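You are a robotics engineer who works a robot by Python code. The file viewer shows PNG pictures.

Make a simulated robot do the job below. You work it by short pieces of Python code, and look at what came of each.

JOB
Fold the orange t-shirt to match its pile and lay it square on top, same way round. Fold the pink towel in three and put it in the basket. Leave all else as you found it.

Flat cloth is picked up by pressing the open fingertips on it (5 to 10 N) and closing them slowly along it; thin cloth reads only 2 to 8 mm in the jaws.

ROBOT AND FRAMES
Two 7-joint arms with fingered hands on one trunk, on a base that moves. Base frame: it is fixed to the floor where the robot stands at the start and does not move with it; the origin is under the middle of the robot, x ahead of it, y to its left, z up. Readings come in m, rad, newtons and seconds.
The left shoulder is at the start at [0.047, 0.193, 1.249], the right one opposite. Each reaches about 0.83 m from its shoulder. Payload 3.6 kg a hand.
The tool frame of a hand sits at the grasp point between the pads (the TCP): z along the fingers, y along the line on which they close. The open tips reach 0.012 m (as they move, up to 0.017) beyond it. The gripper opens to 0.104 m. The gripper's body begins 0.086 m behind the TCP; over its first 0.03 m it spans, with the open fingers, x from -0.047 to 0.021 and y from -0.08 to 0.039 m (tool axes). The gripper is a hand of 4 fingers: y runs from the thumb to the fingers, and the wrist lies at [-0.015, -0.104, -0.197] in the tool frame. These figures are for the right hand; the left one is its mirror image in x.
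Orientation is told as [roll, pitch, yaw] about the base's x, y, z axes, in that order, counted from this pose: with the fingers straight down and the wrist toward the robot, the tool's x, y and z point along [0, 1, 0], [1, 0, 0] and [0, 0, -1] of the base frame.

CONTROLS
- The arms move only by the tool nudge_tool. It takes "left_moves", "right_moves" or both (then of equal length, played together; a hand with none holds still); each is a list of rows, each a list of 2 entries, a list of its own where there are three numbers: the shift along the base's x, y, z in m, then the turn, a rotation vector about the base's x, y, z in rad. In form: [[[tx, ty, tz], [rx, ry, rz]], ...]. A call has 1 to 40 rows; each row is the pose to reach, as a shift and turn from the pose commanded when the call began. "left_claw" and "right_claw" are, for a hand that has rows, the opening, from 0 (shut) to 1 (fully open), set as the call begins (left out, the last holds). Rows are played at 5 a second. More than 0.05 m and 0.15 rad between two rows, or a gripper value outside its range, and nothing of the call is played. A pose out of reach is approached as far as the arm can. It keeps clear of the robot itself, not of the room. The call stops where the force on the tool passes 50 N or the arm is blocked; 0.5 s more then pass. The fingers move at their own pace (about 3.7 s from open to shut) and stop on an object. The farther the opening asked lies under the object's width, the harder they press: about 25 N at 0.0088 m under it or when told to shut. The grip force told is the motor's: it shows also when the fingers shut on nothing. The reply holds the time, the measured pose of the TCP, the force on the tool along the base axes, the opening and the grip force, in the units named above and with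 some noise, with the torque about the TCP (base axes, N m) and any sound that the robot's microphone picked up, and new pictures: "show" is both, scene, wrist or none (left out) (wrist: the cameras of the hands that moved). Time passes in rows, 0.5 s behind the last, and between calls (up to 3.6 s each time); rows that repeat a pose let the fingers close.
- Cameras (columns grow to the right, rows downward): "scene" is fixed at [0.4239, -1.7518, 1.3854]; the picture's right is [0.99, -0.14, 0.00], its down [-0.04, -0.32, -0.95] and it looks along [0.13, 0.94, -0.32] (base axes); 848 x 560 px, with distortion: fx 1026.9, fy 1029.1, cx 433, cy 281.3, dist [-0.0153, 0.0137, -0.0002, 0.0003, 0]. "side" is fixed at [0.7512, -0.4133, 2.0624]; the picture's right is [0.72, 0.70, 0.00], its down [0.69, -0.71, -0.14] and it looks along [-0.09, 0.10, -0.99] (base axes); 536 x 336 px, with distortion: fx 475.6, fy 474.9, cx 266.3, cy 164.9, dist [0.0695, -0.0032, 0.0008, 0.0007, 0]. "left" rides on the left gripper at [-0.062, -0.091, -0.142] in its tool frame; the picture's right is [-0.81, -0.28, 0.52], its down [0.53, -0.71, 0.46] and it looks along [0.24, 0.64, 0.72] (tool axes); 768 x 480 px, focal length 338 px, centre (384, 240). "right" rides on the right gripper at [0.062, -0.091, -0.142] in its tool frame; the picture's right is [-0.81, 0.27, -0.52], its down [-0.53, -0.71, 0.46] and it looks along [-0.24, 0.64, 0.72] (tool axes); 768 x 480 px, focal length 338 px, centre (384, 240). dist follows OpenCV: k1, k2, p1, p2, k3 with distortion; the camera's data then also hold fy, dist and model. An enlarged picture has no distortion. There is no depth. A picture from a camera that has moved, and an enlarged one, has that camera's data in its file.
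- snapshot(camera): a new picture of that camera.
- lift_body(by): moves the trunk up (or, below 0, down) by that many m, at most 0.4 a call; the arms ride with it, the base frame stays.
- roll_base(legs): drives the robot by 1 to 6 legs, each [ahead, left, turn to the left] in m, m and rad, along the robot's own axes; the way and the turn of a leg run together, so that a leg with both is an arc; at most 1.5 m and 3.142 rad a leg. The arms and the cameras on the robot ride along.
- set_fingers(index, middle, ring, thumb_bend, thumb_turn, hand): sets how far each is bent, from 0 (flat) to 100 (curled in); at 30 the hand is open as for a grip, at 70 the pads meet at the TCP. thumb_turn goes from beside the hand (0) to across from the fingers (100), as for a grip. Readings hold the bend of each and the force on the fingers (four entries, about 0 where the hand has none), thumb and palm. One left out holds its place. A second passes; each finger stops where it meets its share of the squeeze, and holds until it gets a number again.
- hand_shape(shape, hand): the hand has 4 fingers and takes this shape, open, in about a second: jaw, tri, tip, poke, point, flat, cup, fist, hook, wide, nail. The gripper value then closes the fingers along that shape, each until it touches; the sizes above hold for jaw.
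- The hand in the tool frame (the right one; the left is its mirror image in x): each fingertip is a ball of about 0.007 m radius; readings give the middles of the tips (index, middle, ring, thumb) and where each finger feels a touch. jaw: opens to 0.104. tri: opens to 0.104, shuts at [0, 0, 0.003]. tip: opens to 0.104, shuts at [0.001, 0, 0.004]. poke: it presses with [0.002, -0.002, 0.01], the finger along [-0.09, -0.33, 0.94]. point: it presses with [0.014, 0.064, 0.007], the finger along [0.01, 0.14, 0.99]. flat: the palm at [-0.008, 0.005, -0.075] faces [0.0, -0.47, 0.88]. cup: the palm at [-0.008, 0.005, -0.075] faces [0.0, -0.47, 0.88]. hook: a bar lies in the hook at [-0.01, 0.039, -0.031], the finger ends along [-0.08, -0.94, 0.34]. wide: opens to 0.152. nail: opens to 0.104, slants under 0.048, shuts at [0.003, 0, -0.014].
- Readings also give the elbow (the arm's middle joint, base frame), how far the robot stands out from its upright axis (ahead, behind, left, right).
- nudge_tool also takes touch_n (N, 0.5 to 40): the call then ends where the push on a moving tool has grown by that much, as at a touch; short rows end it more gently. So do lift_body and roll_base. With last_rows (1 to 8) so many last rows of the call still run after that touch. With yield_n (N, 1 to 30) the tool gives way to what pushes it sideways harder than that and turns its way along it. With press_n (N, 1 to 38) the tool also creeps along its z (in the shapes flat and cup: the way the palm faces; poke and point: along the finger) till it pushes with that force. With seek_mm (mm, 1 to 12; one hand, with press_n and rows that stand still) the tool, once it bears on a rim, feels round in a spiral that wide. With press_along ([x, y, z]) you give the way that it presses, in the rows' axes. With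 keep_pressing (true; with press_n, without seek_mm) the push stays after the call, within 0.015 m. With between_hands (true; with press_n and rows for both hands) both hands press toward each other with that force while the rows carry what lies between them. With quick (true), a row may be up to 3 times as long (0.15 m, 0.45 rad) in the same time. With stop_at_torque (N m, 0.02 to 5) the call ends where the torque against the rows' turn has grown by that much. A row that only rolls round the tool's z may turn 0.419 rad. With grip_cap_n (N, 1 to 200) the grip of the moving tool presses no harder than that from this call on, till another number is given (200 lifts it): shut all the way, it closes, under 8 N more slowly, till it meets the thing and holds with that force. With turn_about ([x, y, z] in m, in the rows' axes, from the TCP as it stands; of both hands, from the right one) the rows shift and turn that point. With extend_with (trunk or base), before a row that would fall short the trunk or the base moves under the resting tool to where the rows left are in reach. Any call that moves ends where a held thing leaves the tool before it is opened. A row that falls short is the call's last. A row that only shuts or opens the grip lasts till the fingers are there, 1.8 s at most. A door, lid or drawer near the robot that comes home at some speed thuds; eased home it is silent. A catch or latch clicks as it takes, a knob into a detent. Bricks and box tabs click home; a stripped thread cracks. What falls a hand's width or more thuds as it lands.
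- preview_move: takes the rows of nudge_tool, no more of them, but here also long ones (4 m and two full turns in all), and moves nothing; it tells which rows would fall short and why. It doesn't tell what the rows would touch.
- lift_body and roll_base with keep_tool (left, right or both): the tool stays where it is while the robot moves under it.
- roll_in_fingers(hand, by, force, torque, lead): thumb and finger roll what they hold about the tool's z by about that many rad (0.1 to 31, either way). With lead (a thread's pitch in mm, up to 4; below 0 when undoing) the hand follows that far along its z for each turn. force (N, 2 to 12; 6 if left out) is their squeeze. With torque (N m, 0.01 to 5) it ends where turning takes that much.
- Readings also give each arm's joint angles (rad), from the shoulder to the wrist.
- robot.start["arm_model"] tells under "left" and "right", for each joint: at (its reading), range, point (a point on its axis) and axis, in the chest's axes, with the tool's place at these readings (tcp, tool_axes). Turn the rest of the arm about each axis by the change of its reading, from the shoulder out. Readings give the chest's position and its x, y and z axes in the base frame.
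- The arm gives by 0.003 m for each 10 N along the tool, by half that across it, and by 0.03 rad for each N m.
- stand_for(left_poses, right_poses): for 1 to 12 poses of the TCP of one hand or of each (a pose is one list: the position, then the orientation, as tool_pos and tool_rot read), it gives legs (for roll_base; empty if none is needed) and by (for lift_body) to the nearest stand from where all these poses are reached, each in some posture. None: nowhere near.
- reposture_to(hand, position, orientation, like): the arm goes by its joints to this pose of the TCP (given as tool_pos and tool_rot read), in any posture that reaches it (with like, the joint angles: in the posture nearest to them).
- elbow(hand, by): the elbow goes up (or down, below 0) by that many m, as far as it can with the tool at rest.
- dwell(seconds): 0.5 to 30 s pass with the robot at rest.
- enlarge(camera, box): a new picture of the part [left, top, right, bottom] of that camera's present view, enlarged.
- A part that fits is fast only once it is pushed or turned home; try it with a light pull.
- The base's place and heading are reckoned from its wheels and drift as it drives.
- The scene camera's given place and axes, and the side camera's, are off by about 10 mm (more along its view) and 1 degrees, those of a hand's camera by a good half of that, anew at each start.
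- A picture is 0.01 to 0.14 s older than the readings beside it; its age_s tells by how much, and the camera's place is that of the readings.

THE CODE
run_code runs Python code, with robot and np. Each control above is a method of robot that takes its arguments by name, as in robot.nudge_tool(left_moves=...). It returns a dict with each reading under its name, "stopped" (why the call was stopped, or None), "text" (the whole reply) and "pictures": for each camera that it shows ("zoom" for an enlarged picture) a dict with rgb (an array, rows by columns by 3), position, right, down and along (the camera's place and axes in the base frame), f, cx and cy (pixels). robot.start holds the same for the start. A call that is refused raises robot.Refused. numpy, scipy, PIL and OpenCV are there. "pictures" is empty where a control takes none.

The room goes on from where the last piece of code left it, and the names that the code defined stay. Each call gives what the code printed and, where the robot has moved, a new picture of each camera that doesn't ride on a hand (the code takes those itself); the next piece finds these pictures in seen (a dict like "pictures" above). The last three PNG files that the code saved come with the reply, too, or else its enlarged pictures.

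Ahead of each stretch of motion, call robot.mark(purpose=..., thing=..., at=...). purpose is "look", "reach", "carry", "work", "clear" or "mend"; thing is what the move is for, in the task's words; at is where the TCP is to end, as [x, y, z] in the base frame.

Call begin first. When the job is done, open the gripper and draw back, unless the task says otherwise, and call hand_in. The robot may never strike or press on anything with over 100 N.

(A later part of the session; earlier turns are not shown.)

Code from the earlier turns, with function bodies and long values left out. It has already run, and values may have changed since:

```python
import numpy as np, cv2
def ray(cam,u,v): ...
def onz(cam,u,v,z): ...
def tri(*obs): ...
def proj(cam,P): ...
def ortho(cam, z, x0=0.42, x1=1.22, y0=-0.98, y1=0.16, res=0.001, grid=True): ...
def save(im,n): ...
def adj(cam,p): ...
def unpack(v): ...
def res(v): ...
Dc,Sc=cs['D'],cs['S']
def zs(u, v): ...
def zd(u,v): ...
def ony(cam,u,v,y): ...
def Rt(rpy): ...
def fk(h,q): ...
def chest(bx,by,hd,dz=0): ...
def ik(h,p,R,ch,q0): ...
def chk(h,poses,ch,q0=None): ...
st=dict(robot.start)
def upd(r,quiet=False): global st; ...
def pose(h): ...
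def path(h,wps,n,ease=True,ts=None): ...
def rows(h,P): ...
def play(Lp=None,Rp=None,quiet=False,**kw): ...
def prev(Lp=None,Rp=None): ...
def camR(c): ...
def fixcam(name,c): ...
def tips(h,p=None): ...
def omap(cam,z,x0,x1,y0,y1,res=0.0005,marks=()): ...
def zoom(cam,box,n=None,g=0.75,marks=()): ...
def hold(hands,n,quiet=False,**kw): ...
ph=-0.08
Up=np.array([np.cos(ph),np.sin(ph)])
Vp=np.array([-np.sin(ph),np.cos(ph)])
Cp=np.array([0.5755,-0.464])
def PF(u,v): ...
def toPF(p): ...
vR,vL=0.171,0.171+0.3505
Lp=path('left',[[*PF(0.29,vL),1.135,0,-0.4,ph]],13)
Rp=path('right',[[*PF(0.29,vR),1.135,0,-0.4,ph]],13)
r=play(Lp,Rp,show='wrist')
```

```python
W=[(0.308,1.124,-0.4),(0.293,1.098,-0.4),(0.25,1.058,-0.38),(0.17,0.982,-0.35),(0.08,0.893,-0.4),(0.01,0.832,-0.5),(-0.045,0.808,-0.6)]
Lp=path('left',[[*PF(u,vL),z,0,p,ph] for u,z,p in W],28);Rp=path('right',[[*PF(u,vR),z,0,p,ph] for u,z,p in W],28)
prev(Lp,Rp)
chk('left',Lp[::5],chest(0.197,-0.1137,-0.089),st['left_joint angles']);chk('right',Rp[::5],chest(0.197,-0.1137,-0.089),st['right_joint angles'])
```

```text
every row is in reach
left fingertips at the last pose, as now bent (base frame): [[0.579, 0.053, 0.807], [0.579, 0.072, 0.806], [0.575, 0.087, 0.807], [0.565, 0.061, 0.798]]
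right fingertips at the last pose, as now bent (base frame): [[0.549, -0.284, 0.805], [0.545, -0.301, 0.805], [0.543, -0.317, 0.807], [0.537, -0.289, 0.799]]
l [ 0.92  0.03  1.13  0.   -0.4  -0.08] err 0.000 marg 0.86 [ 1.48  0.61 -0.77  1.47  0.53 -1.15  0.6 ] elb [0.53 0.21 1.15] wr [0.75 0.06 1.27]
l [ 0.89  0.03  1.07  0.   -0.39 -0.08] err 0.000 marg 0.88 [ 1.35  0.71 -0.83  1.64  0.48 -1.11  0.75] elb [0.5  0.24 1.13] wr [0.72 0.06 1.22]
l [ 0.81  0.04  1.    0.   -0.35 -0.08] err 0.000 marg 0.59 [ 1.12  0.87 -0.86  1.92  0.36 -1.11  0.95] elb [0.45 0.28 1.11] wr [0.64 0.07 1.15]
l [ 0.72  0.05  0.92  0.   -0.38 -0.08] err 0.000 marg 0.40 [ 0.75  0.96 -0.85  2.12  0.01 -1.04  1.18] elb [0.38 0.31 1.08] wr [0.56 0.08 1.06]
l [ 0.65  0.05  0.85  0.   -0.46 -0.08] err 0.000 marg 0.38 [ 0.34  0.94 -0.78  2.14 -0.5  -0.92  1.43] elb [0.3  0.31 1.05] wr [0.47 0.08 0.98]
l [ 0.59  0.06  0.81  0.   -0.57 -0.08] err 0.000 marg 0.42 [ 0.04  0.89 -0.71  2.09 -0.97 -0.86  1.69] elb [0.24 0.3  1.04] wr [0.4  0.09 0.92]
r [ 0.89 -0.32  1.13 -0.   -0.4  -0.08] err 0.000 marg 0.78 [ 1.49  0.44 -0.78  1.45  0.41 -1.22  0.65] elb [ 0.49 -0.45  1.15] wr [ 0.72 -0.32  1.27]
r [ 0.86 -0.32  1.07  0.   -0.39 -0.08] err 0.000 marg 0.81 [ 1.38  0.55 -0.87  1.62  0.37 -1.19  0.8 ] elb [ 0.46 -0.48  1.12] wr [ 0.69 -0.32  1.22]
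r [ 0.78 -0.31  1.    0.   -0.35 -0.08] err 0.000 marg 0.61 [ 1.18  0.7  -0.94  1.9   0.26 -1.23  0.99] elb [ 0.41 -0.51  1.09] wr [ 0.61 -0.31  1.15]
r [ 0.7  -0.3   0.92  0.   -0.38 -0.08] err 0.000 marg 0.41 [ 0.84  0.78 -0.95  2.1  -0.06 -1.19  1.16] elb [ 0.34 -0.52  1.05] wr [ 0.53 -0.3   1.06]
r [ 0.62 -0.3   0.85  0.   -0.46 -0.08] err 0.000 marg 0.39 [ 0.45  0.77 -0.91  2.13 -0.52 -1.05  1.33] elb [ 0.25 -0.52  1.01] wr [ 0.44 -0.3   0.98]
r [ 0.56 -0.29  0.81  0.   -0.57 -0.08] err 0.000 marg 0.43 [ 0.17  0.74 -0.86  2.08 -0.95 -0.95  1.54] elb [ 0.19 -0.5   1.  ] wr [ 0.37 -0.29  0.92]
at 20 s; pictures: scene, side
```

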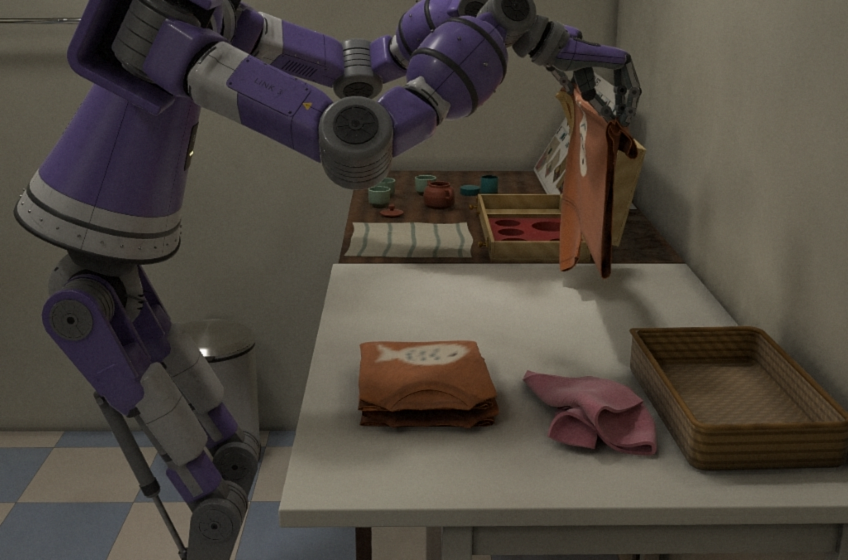

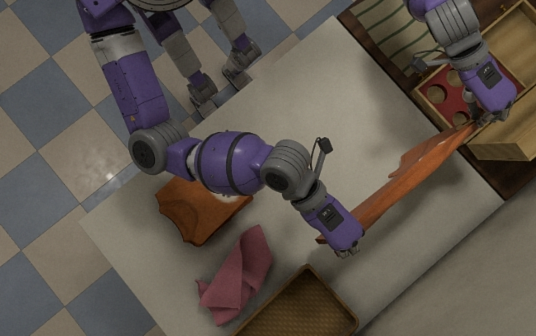

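```python
robot.mark(purpose='work',thing='orange t-shirt',at=Rp[-1][:3].tolist())
r=play(Lp,Rp,show='wrist')
z=zoom('scene',[340,220,640,380],'a.png')
save(np.vstack([r['pictures']['left']['rgb'],r['pictures']['right']['rgb']]),'b.png')
def top(z=0.787,box=(0.40,1.0,-0.62,0.17),res=0.0008,marks=(),px=None):
    x0,x1,y0,y1=box
    uv=proj(Dc,[[x,y,z] for x in(x0,x1) for y in(y0,y1)])
    b=[max(0,uv[:,0].min()),max(0,uv[:,1].min()),min(536,uv[:,0].max()),min(336,uv[:,1].max())]
    c=fixcam('side',robot.enlarge(camera='side',box=[int(v) for v in b])['pictures']['zoom'])
    return omap(c,z,x0,x1,y0,y1,res,marks)
save(top(),'c.png')
```

```text
t 26.2 stopped None
  left [0.5724, 0.0594, 0.8081] [0.005, -0.599, -0.087] F [0.2, -0.5, 0.4] w 0.0 gf 24.7 ff [0.0, 0.1, 0.0, 0.0, 0.0, 0.1]
  right [0.5448, -0.2894, 0.808] [0.005, -0.595, -0.084] F [0.3, 1.1, 0.0] w 0.0 gf 24.9 ff [0.1, 0.1, 0.1, 0.0, 0.0, 0.1]
   ["left joints allow a turn about the tool's z of: [1.396, -1.396]", "right joints allow a turn about the tool's z of: [1.047, -5.236]"]
at 26 s; pictures: scene, side, a.png, b.png, c.png
```

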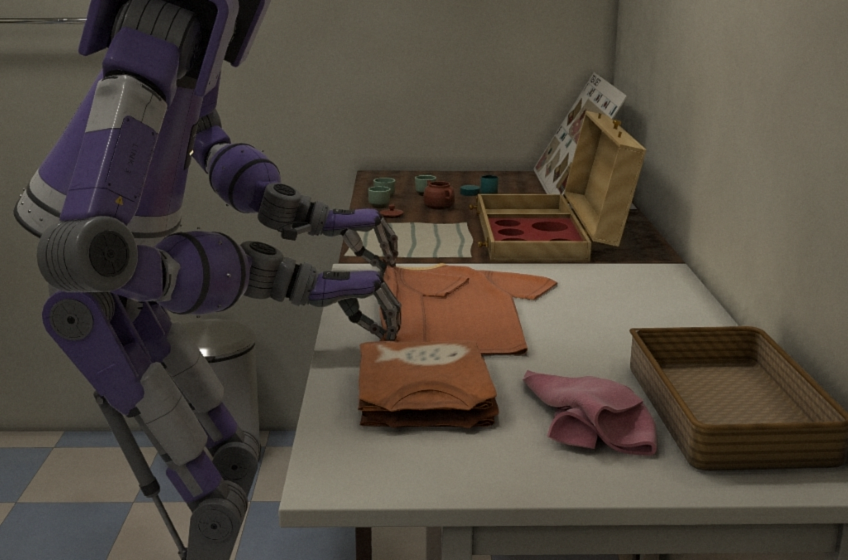

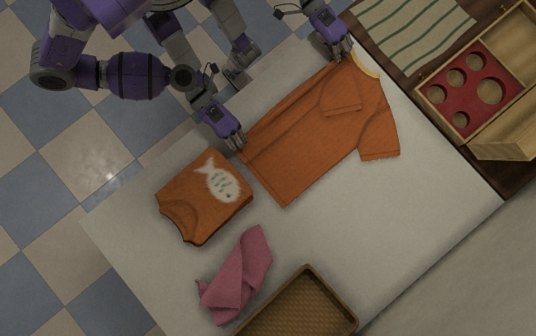

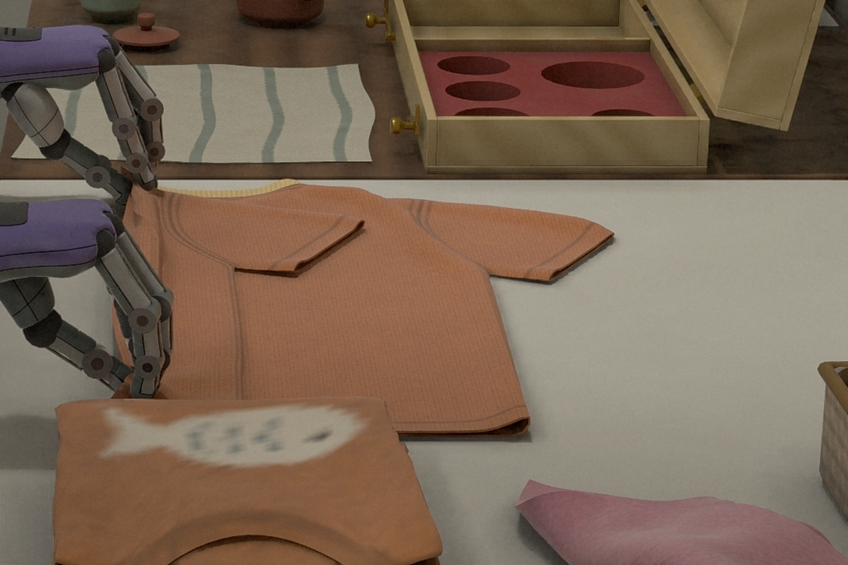

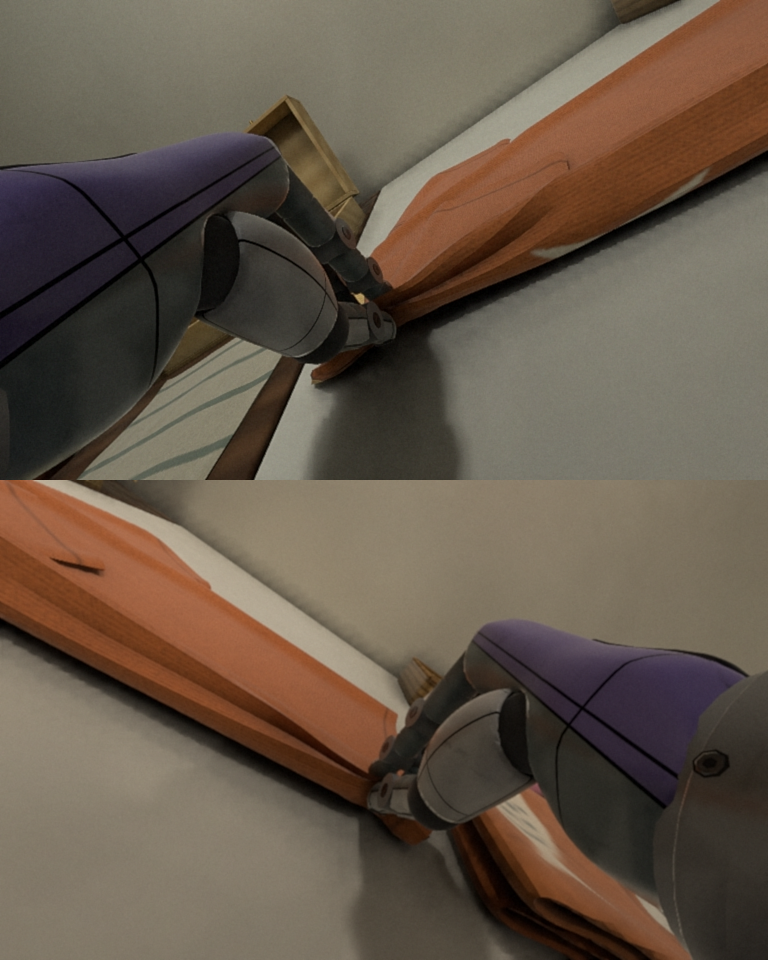

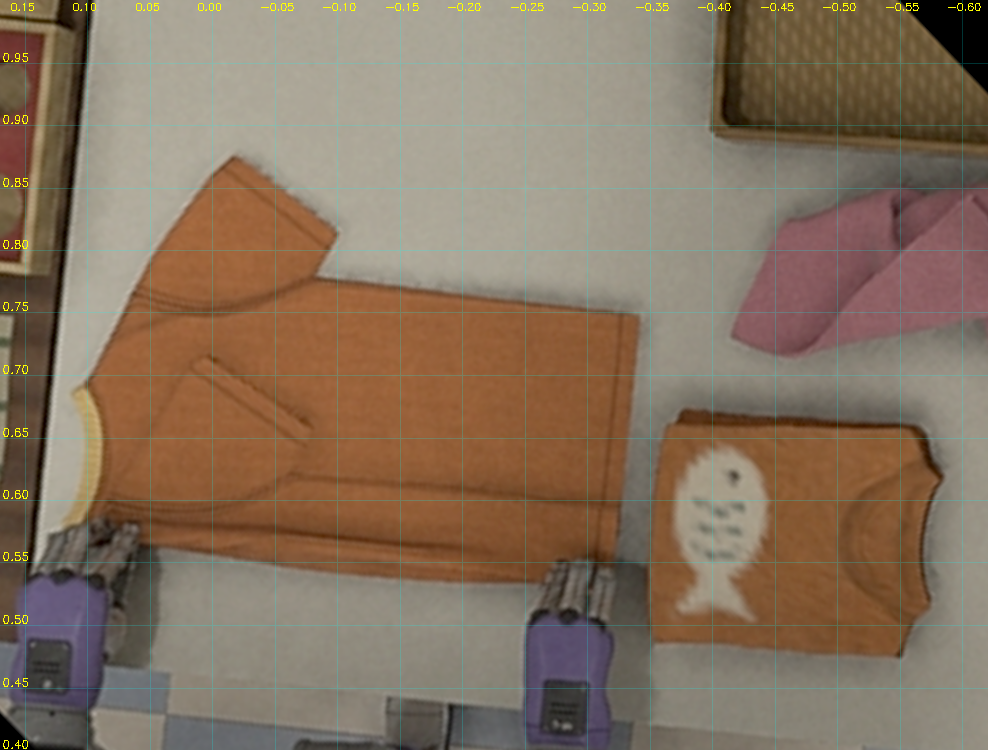

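```python
robot.mark(purpose='clear',thing='orange t-shirt',at=[*PF(-0.10,vR),0.83])
W=[(-0.052,0.806,-0.6),(-0.062,0.807,-0.6),(-0.085,0.815,-0.55),(-0.11,0.835,-0.45)]
Lp=path('left',[[*PF(u,vL),z,0,p,ph] for u,z,p in W],10,ts=[0,2,5,8,10],ease=False);Rp=path('right',[[*PF(u,vR),z,0,p,ph] for u,z,p in W],10,ts=[0,2,5,8,10],ease=False)
r=play(Lp,Rp,left_claw=0.35,right_claw=0.35,show='wrist')
z=zoom('scene',[340,220,640,380],'a.png')
save(np.vstack([r['pictures']['left']['rgb'],r['pictures']['right']['rgb']]),'b.png')
save(top(),'c.png')
```

```text
t 28.6 stopped None
  left [0.5075, 0.0651, 0.8349] [0.004, -0.447, -0.077] F [0.1, 0.4, -0.3] w 0.0361 gf 0.0 ff [0.0, 0.0, 0.1, 0.0, 0.0, 0.0]
  right [0.4787, -0.2855, 0.8341] [-0.003, -0.45, -0.079] F [0.1, 0.1, -0.3] w 0.038 gf 0.1 ff [0.0, 0.0, 0.0, 0.1, 0.1, 0.0]
   ["left joints allow a turn about the tool's z of: [1.222, -0.873]", "right joints allow a turn about the tool's z of: [0.349, -5.061]"]
at 29 s; pictures: scene, side, a.png, b.png, c.png
```

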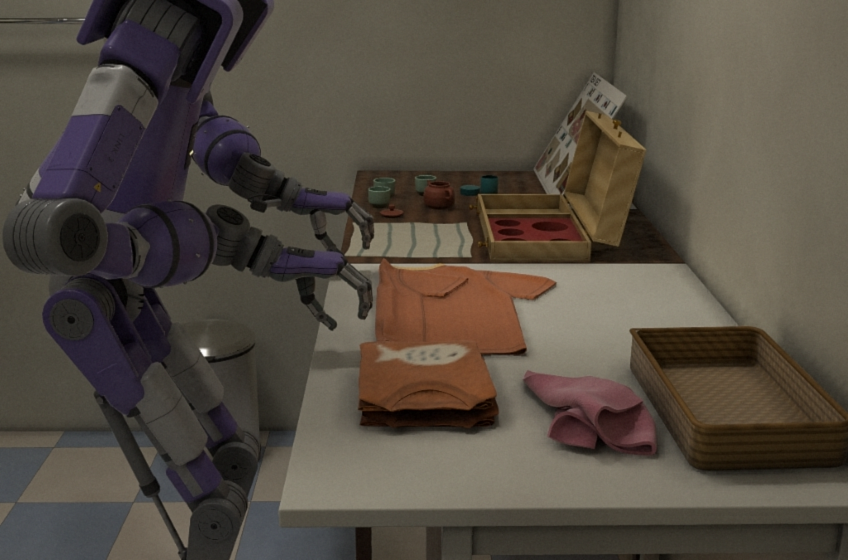

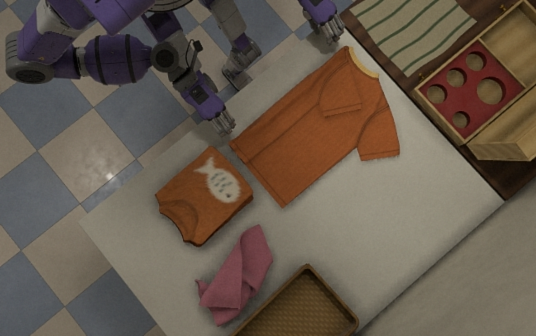

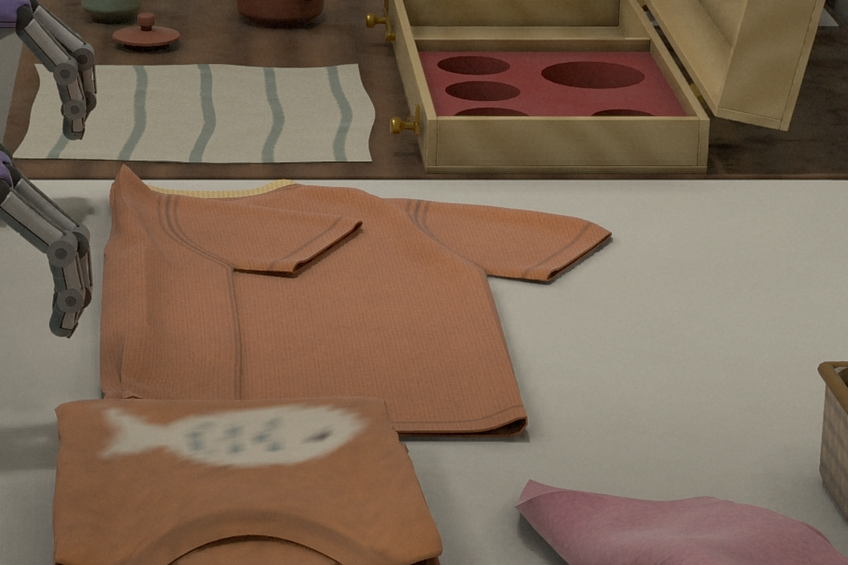

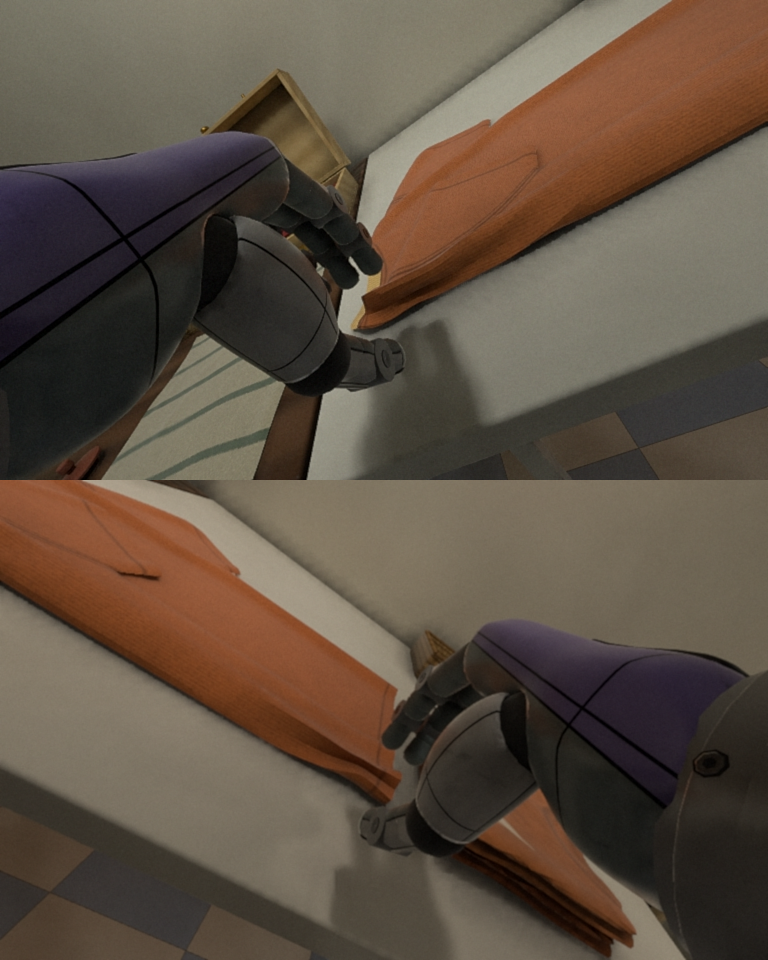

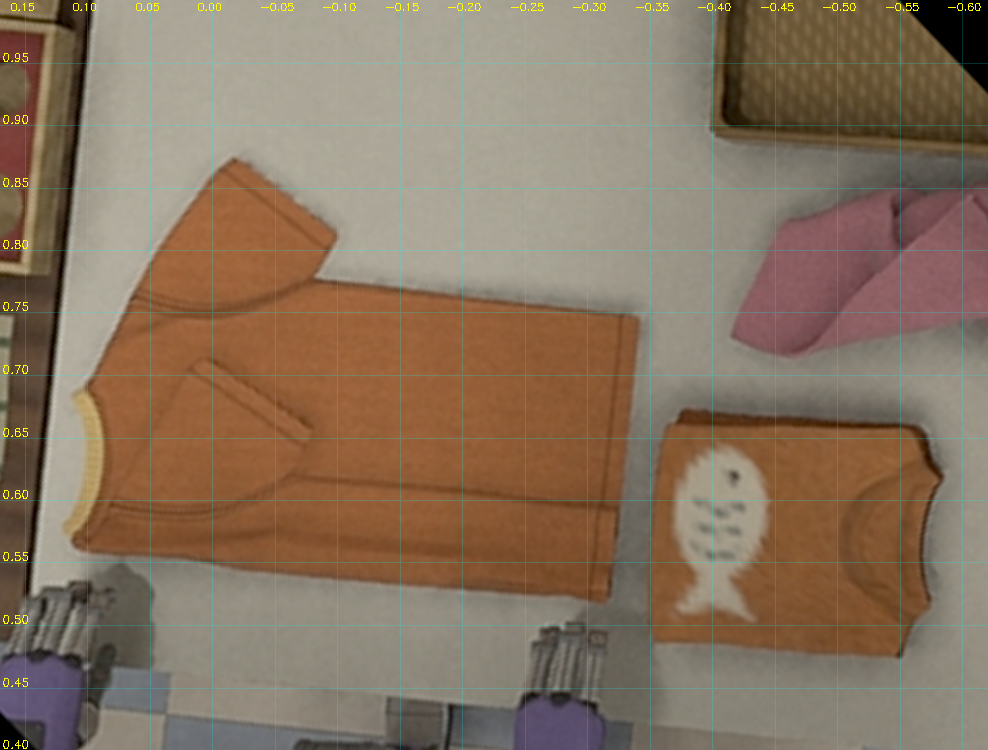

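```python
z=zoom('right',[250,220,450,345],'a.png',g=0.6)
z=zoom('left',[330,200,570,350],'b.png',g=0.6)
z=zoom('scene',[355,250,495,355],'c.png',g=0.7)
P2=r['pictures']
for n,a,b in [('sh peak',(368,291),(384,259)),]:
    print(n,tri((fixcam('left',P2['left']),*a),(Sc,*b)))
```

```text
sh peak (array([0.5671, 0.0829, 0.8139]), [0.0016, 0.0016])
at 29 s; pictures: a.png, b.png, c.png
```

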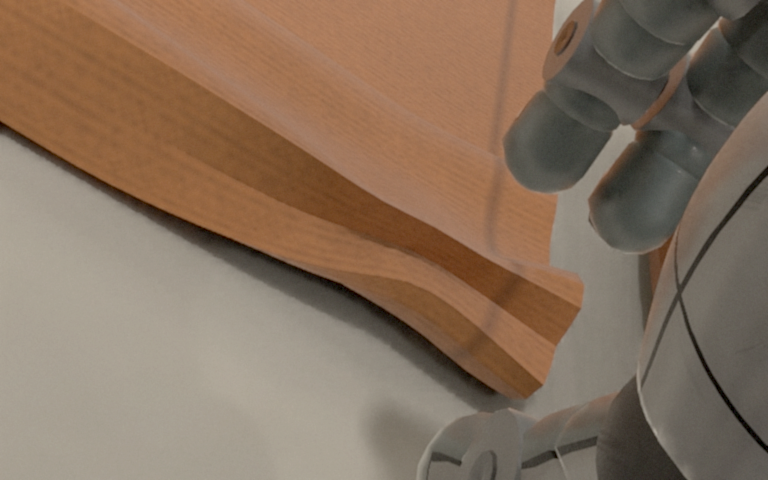

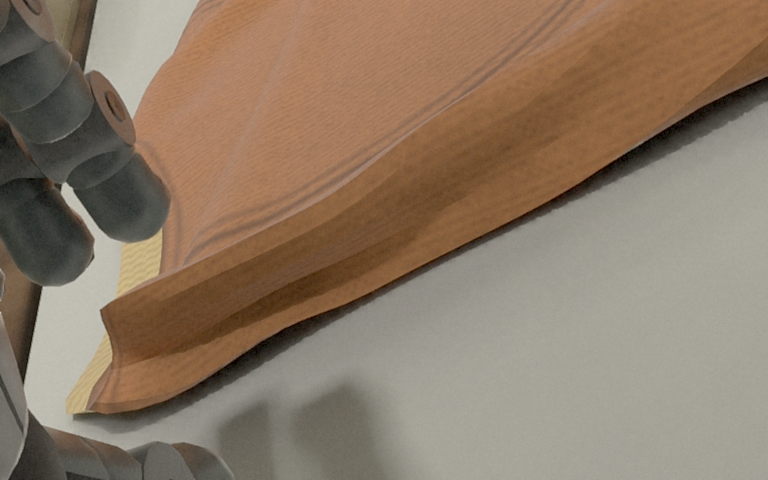

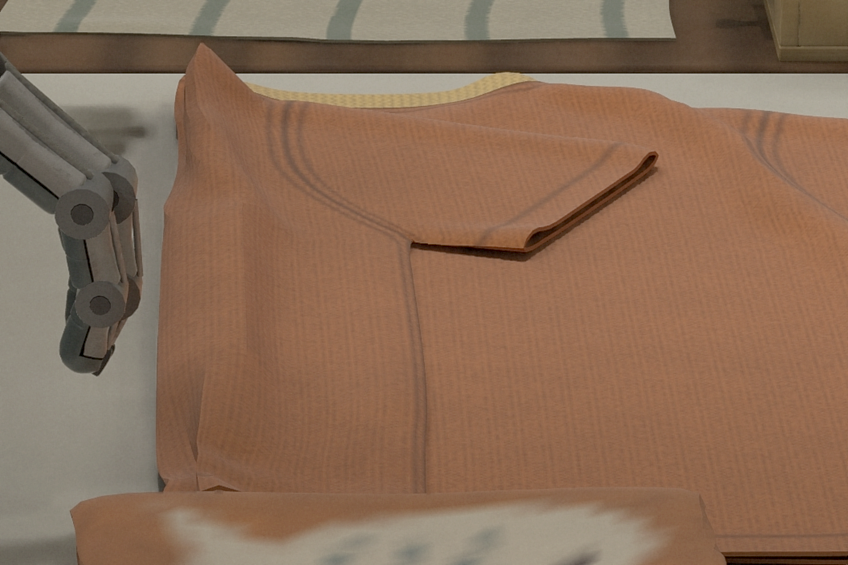

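```python
robot.mark(purpose='work',thing='orange t-shirt',at=[*PF(-0.09,0.178),0.803])
# finger tip centres are 0.041 ahead of the TCP at claw 0.65
vl,vr=0.508,0.178
W=[(-0.092,0.842,-0.2),(-0.066,0.832,-0.03),(-0.060,0.812,0),(-0.061,0.803,0),(-0.085,0.803,0)]
ts=[0,2.5,5,7,8.5,13]
Lp=path('left',[[*PF(u,vl),z,0,p,ph] for u,z,p in W],13,ts=ts,ease=False);Rp=path('right',[[*PF(u,vr),z,0,p,ph] for u,z,p in W],13,ts=ts,ease=False)
prev(Lp,Rp)
r=play(Lp,Rp,left_claw=0.65,right_claw=0.65,show='wrist')
print([toPF(t) for t in tips('left')],tips('left')[:,2],tips('right')[:,2])
z=zoom('scene',[340,240,540,370],'a.png')
save(np.vstack([r['pictures']['left']['rgb'],r['pictures']['right']['rgb']]),'b.png')
save(top(),'c.png')
```

```text
every row is in reach
left fingertips at the last pose, as now bent (base frame): [[0.556, 0.041, 0.799], [0.558, 0.058, 0.799], [0.559, 0.075, 0.803], [0.505, 0.051, 0.8]]
right fingertips at the last pose, as now bent (base frame): [[0.532, -0.276, 0.801], [0.529, -0.292, 0.8], [0.529, -0.309, 0.804], [0.479, -0.277, 0.8]]
t 31.6 stopped None
  left [0.5321, 0.0487, 0.803] [-0.009, -0.009, -0.073] F [0.1, -0.3, 0.2] w 0.0688 gf 0.0 ff [0.1, 0.0, 0.0, 0.0, 0.0, 0.1]
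  right [0.506, -0.28, 0.8036] [0.004, -0.007, -0.082] F [-0.3, 0.3, -0.6] w 0.0653 gf 0.0 ff [0.0, 0.1, 0.0, 0.0, 0.1, 0.0]
   ["left joints allow a turn about the tool's z of: [5.061, -1.396]", "right joints allow a turn about the tool's z of: [1.396, -5.236]"]
[array([-0.0435,  0.5014]), array([-0.0427,  0.5183]), array([-0.0437,  0.5358]), array([-0.1263,  0.5075])] [0.799  0.7989 0.8035 0.7998] [0.7996 0.7997 0.804  0.8007]
at 32 s; pictures: scene, side, a.png, b.png, c.png
```

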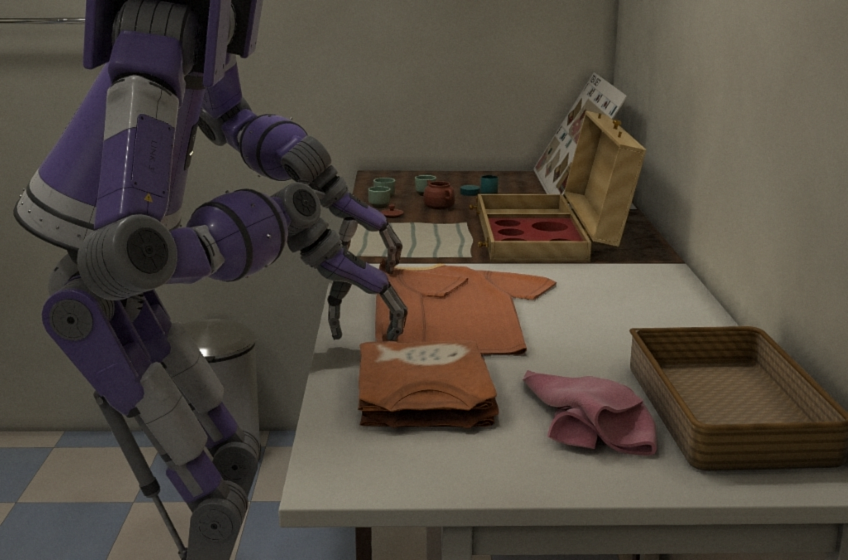

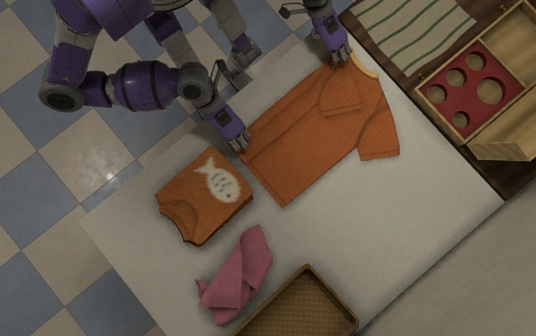

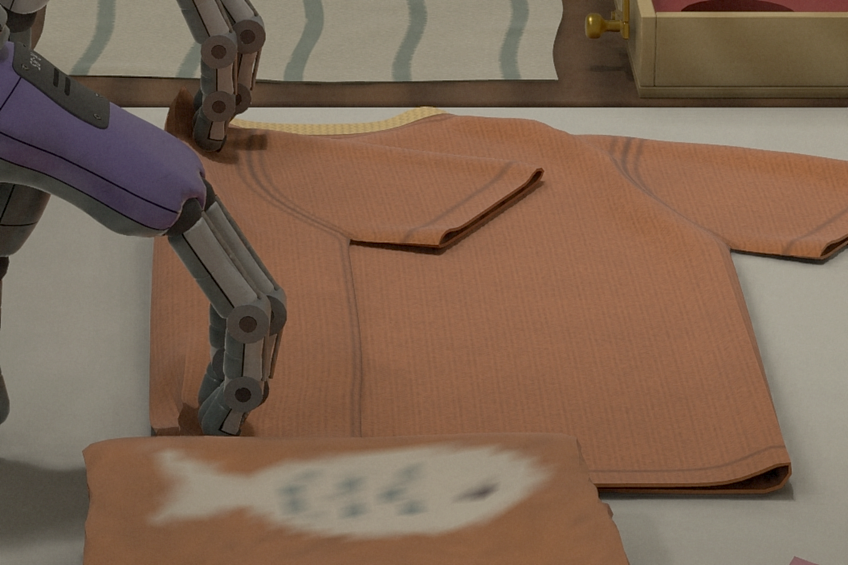

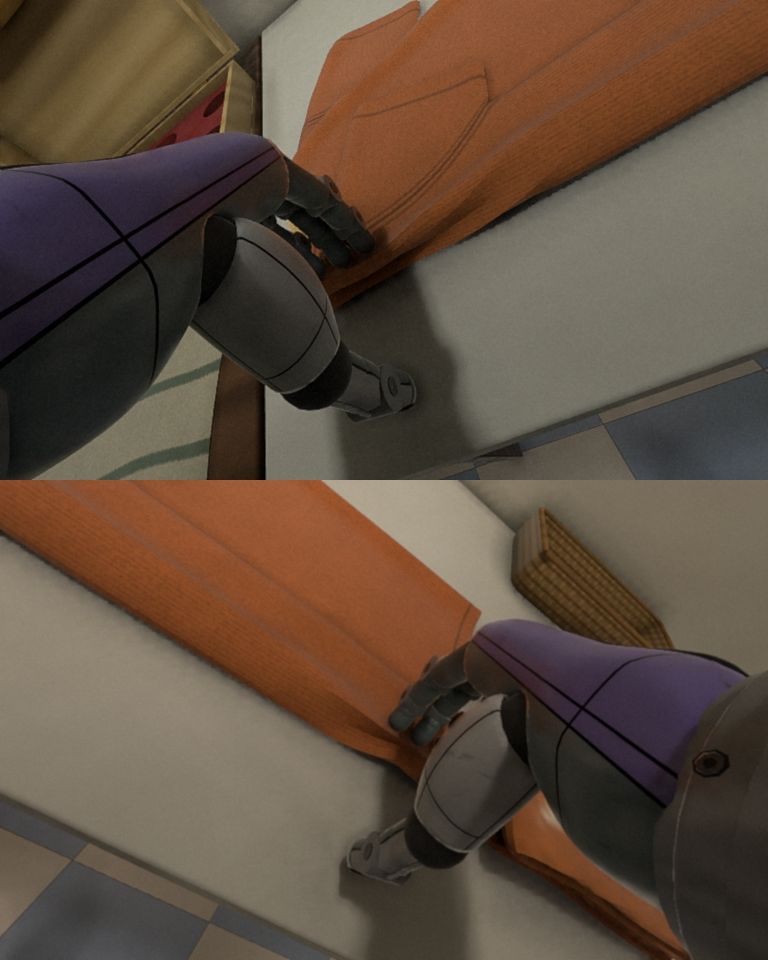

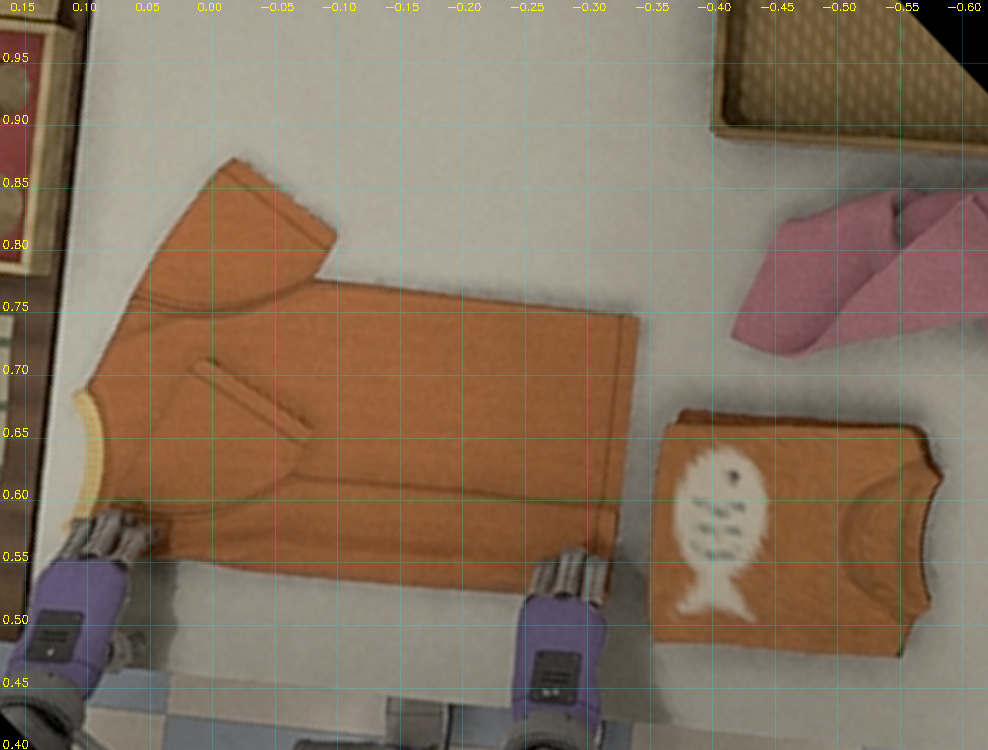

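```python
W=[(-0.089,0.8005,0),(-0.110,0.800,0)]
Lp=path('left',[[*PF(u,vl),z,0,p,ph] for u,z,p in W],5,ts=[0,1.5,5],ease=False);Rp=path('right',[[*PF(u,vr),z,0,p,ph] for u,z,p in W],5,ts=[0,1.5,5],ease=False)
r=play(Lp,Rp,show='wrist')
z=zoom('scene',[340,240,540,370],'a.png')
save(np.vstack([r['pictures']['left']['rgb'],r['pictures']['right']['rgb']]),'b.png')
save(top(),'c.png')
```

```text
t 33.0 stopped None
  left [0.5061, 0.0515, 0.8004] [0.0, 0.007, -0.082] F [0.3, -0.1, 0.1] w 0.069 gf 0.1 ff [0.0, 0.1, 0.1, 0.1, 0.1, 0.0]
  right [0.4796, -0.2773, 0.8002] [-0.003, 0.002, -0.082] F [-0.2, 0.3, -0.3] w 0.0653 gf 0.0 ff [0.0, 0.0, 0.0, 0.0, 0.0, 0.0]
   ["left joints allow a turn about the tool's z of: [5.061, -1.396]", "right joints allow a turn about the tool's z of: [1.222, -5.236]"]
at 33 s; pictures: scene, side, a.png, b.png, c.png
```

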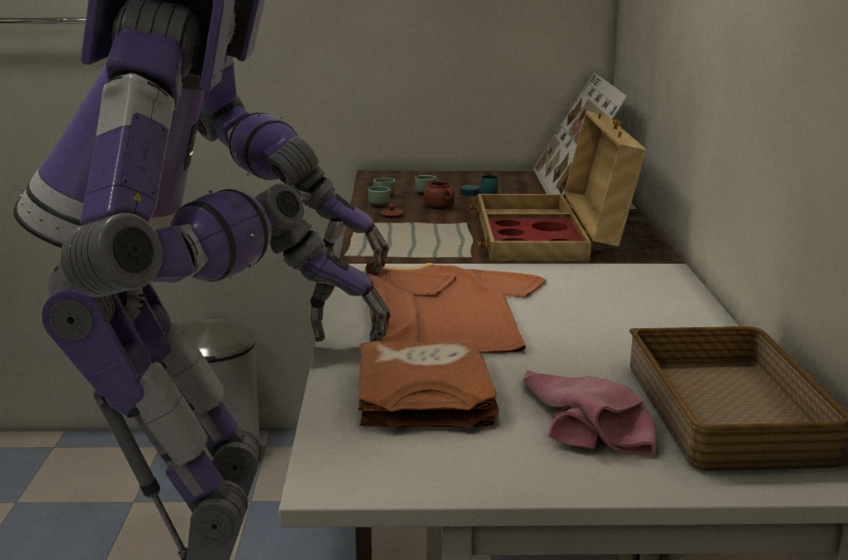

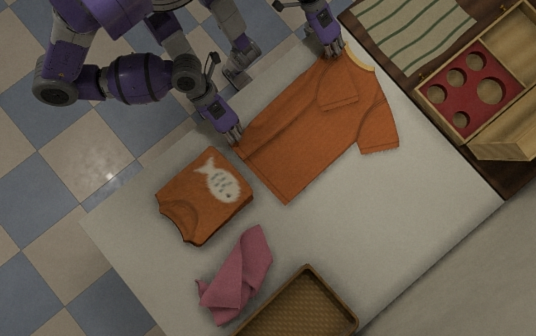

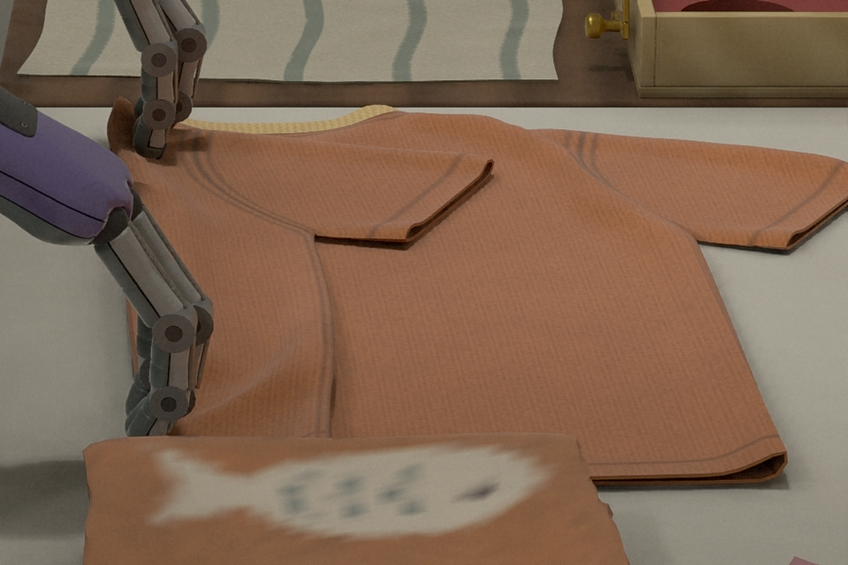

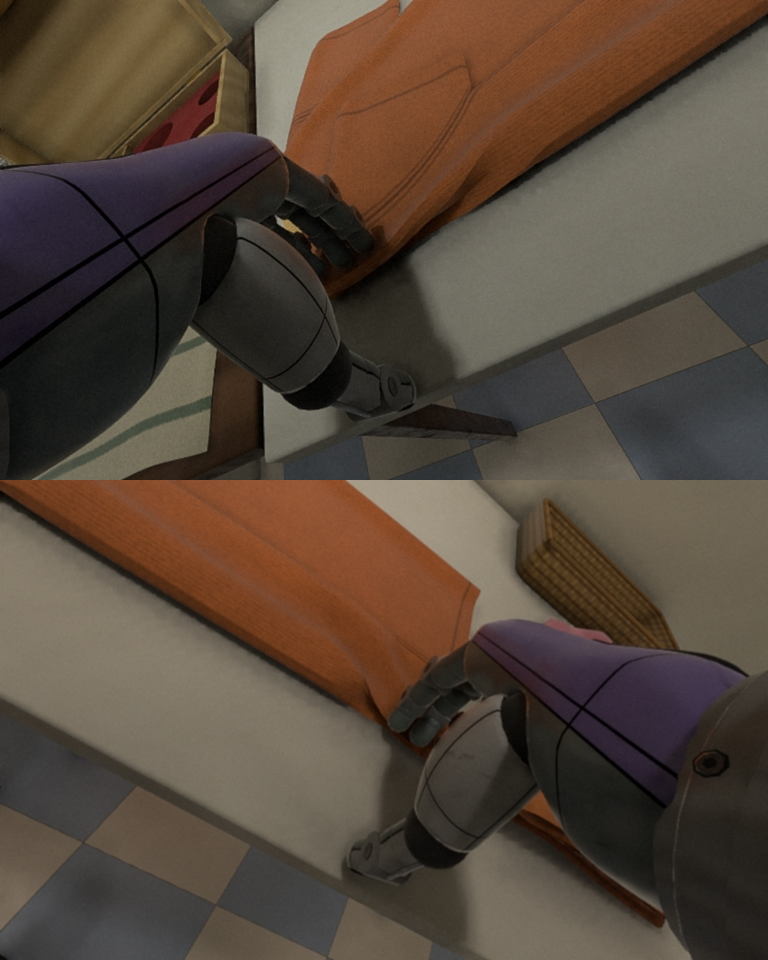

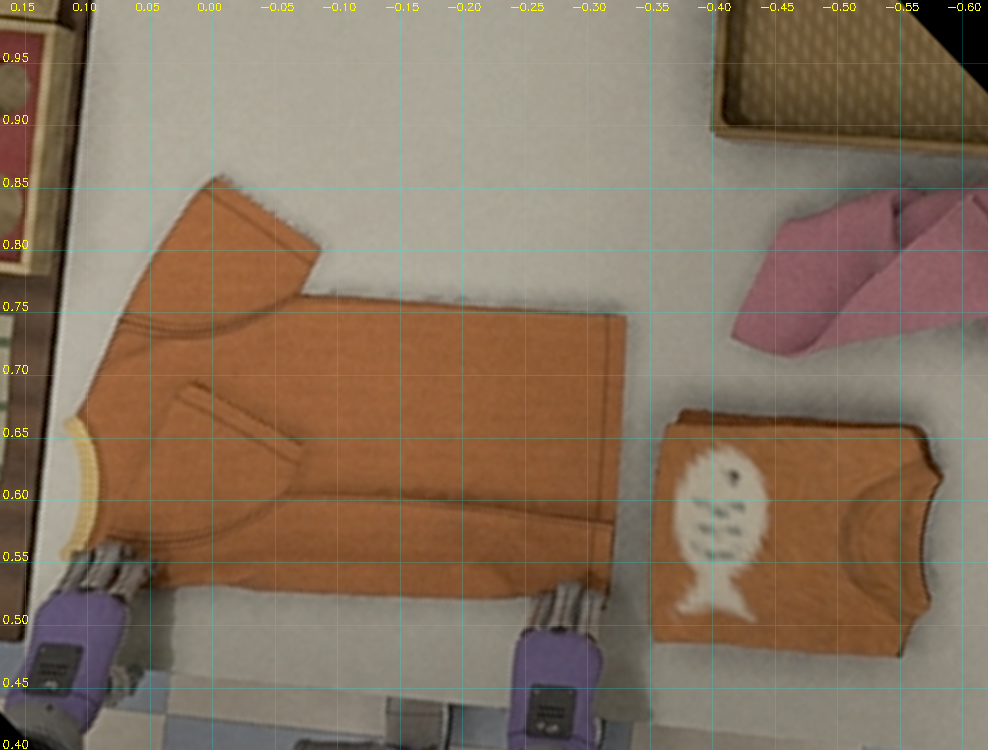

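```python
O2=np.array([0.582,-0.321]);t2=-0.066
U2=np.array([np.cos(t2),np.sin(t2)]);V2=np.array([-np.sin(t2),np.cos(t2)])
def SF(u,v): return O2+u*U2+v*V2
def toSF(p): d=np.array(p)[:2]-O2;return np.array([d@U2,d@V2])
gR=SF(0.141,0.033);gL=np.array([0.827,-0.007]);print(gR,toSF(gL))
robot.mark(purpose='reach',thing='orange t-shirt',at=[*gR,0.795])
pl,pr=pose('left'),pose('right')
Lp=path('left',[[pl[0]+0.008,pl[1],0.835,0,0,ph],[0.62,0.035,0.865,0,0,ph],[*gL,0.835,0,0,t2]],14);Rp=path('right',[[pr[0]+0.008,pr[1],0.835,0,0,ph],[0.57,-0.283,0.86,0,0,ph],[*gR,0.835,0,0,t2]],14)
r=play(Lp,Rp,left_claw=0.27,right_claw=0.27,show='wrist');P3=r['pictures']
z=zoom('scene',[340,220,600,380],'a.png')
save(np.hstack([omap(fixcam('left',P3['left']),0.786,0.65,0.95,-0.15,0.12,marks=tips('left')),omap(fixcam('right',P3['right']),0.786,0.65,0.95,-0.40,-0.1,marks=tips('right'))]),'b.png')
save(top(),'c.png')
```

```text
[ 0.7249 -0.2974] [0.2238 0.3295]
t 36.4 stopped None
  left [0.8268, -0.0073, 0.8351] [0.002, -0.002, -0.072] F [-0.2, 0.1, 0.0] w 0.0267 gf 0.1 ff [0.1, 0.1, 0.1, 0.0, 0.1, 0.0]
  right [0.7248, -0.2974, 0.835] [0.0, -0.002, -0.065] F [-0.5, 0.1, 0.1] w 0.0276 gf 0.2 ff [0.0, 0.1, 0.1, 0.1, 0.0, 0.0]
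   ["left joints allow a turn about the tool's z of: [1.222, -1.396]", "right joints allow a turn about the tool's z of: [2.094, -2.094]"]
at 36 s; pictures: scene, side, a.png, b.png, c.png
```

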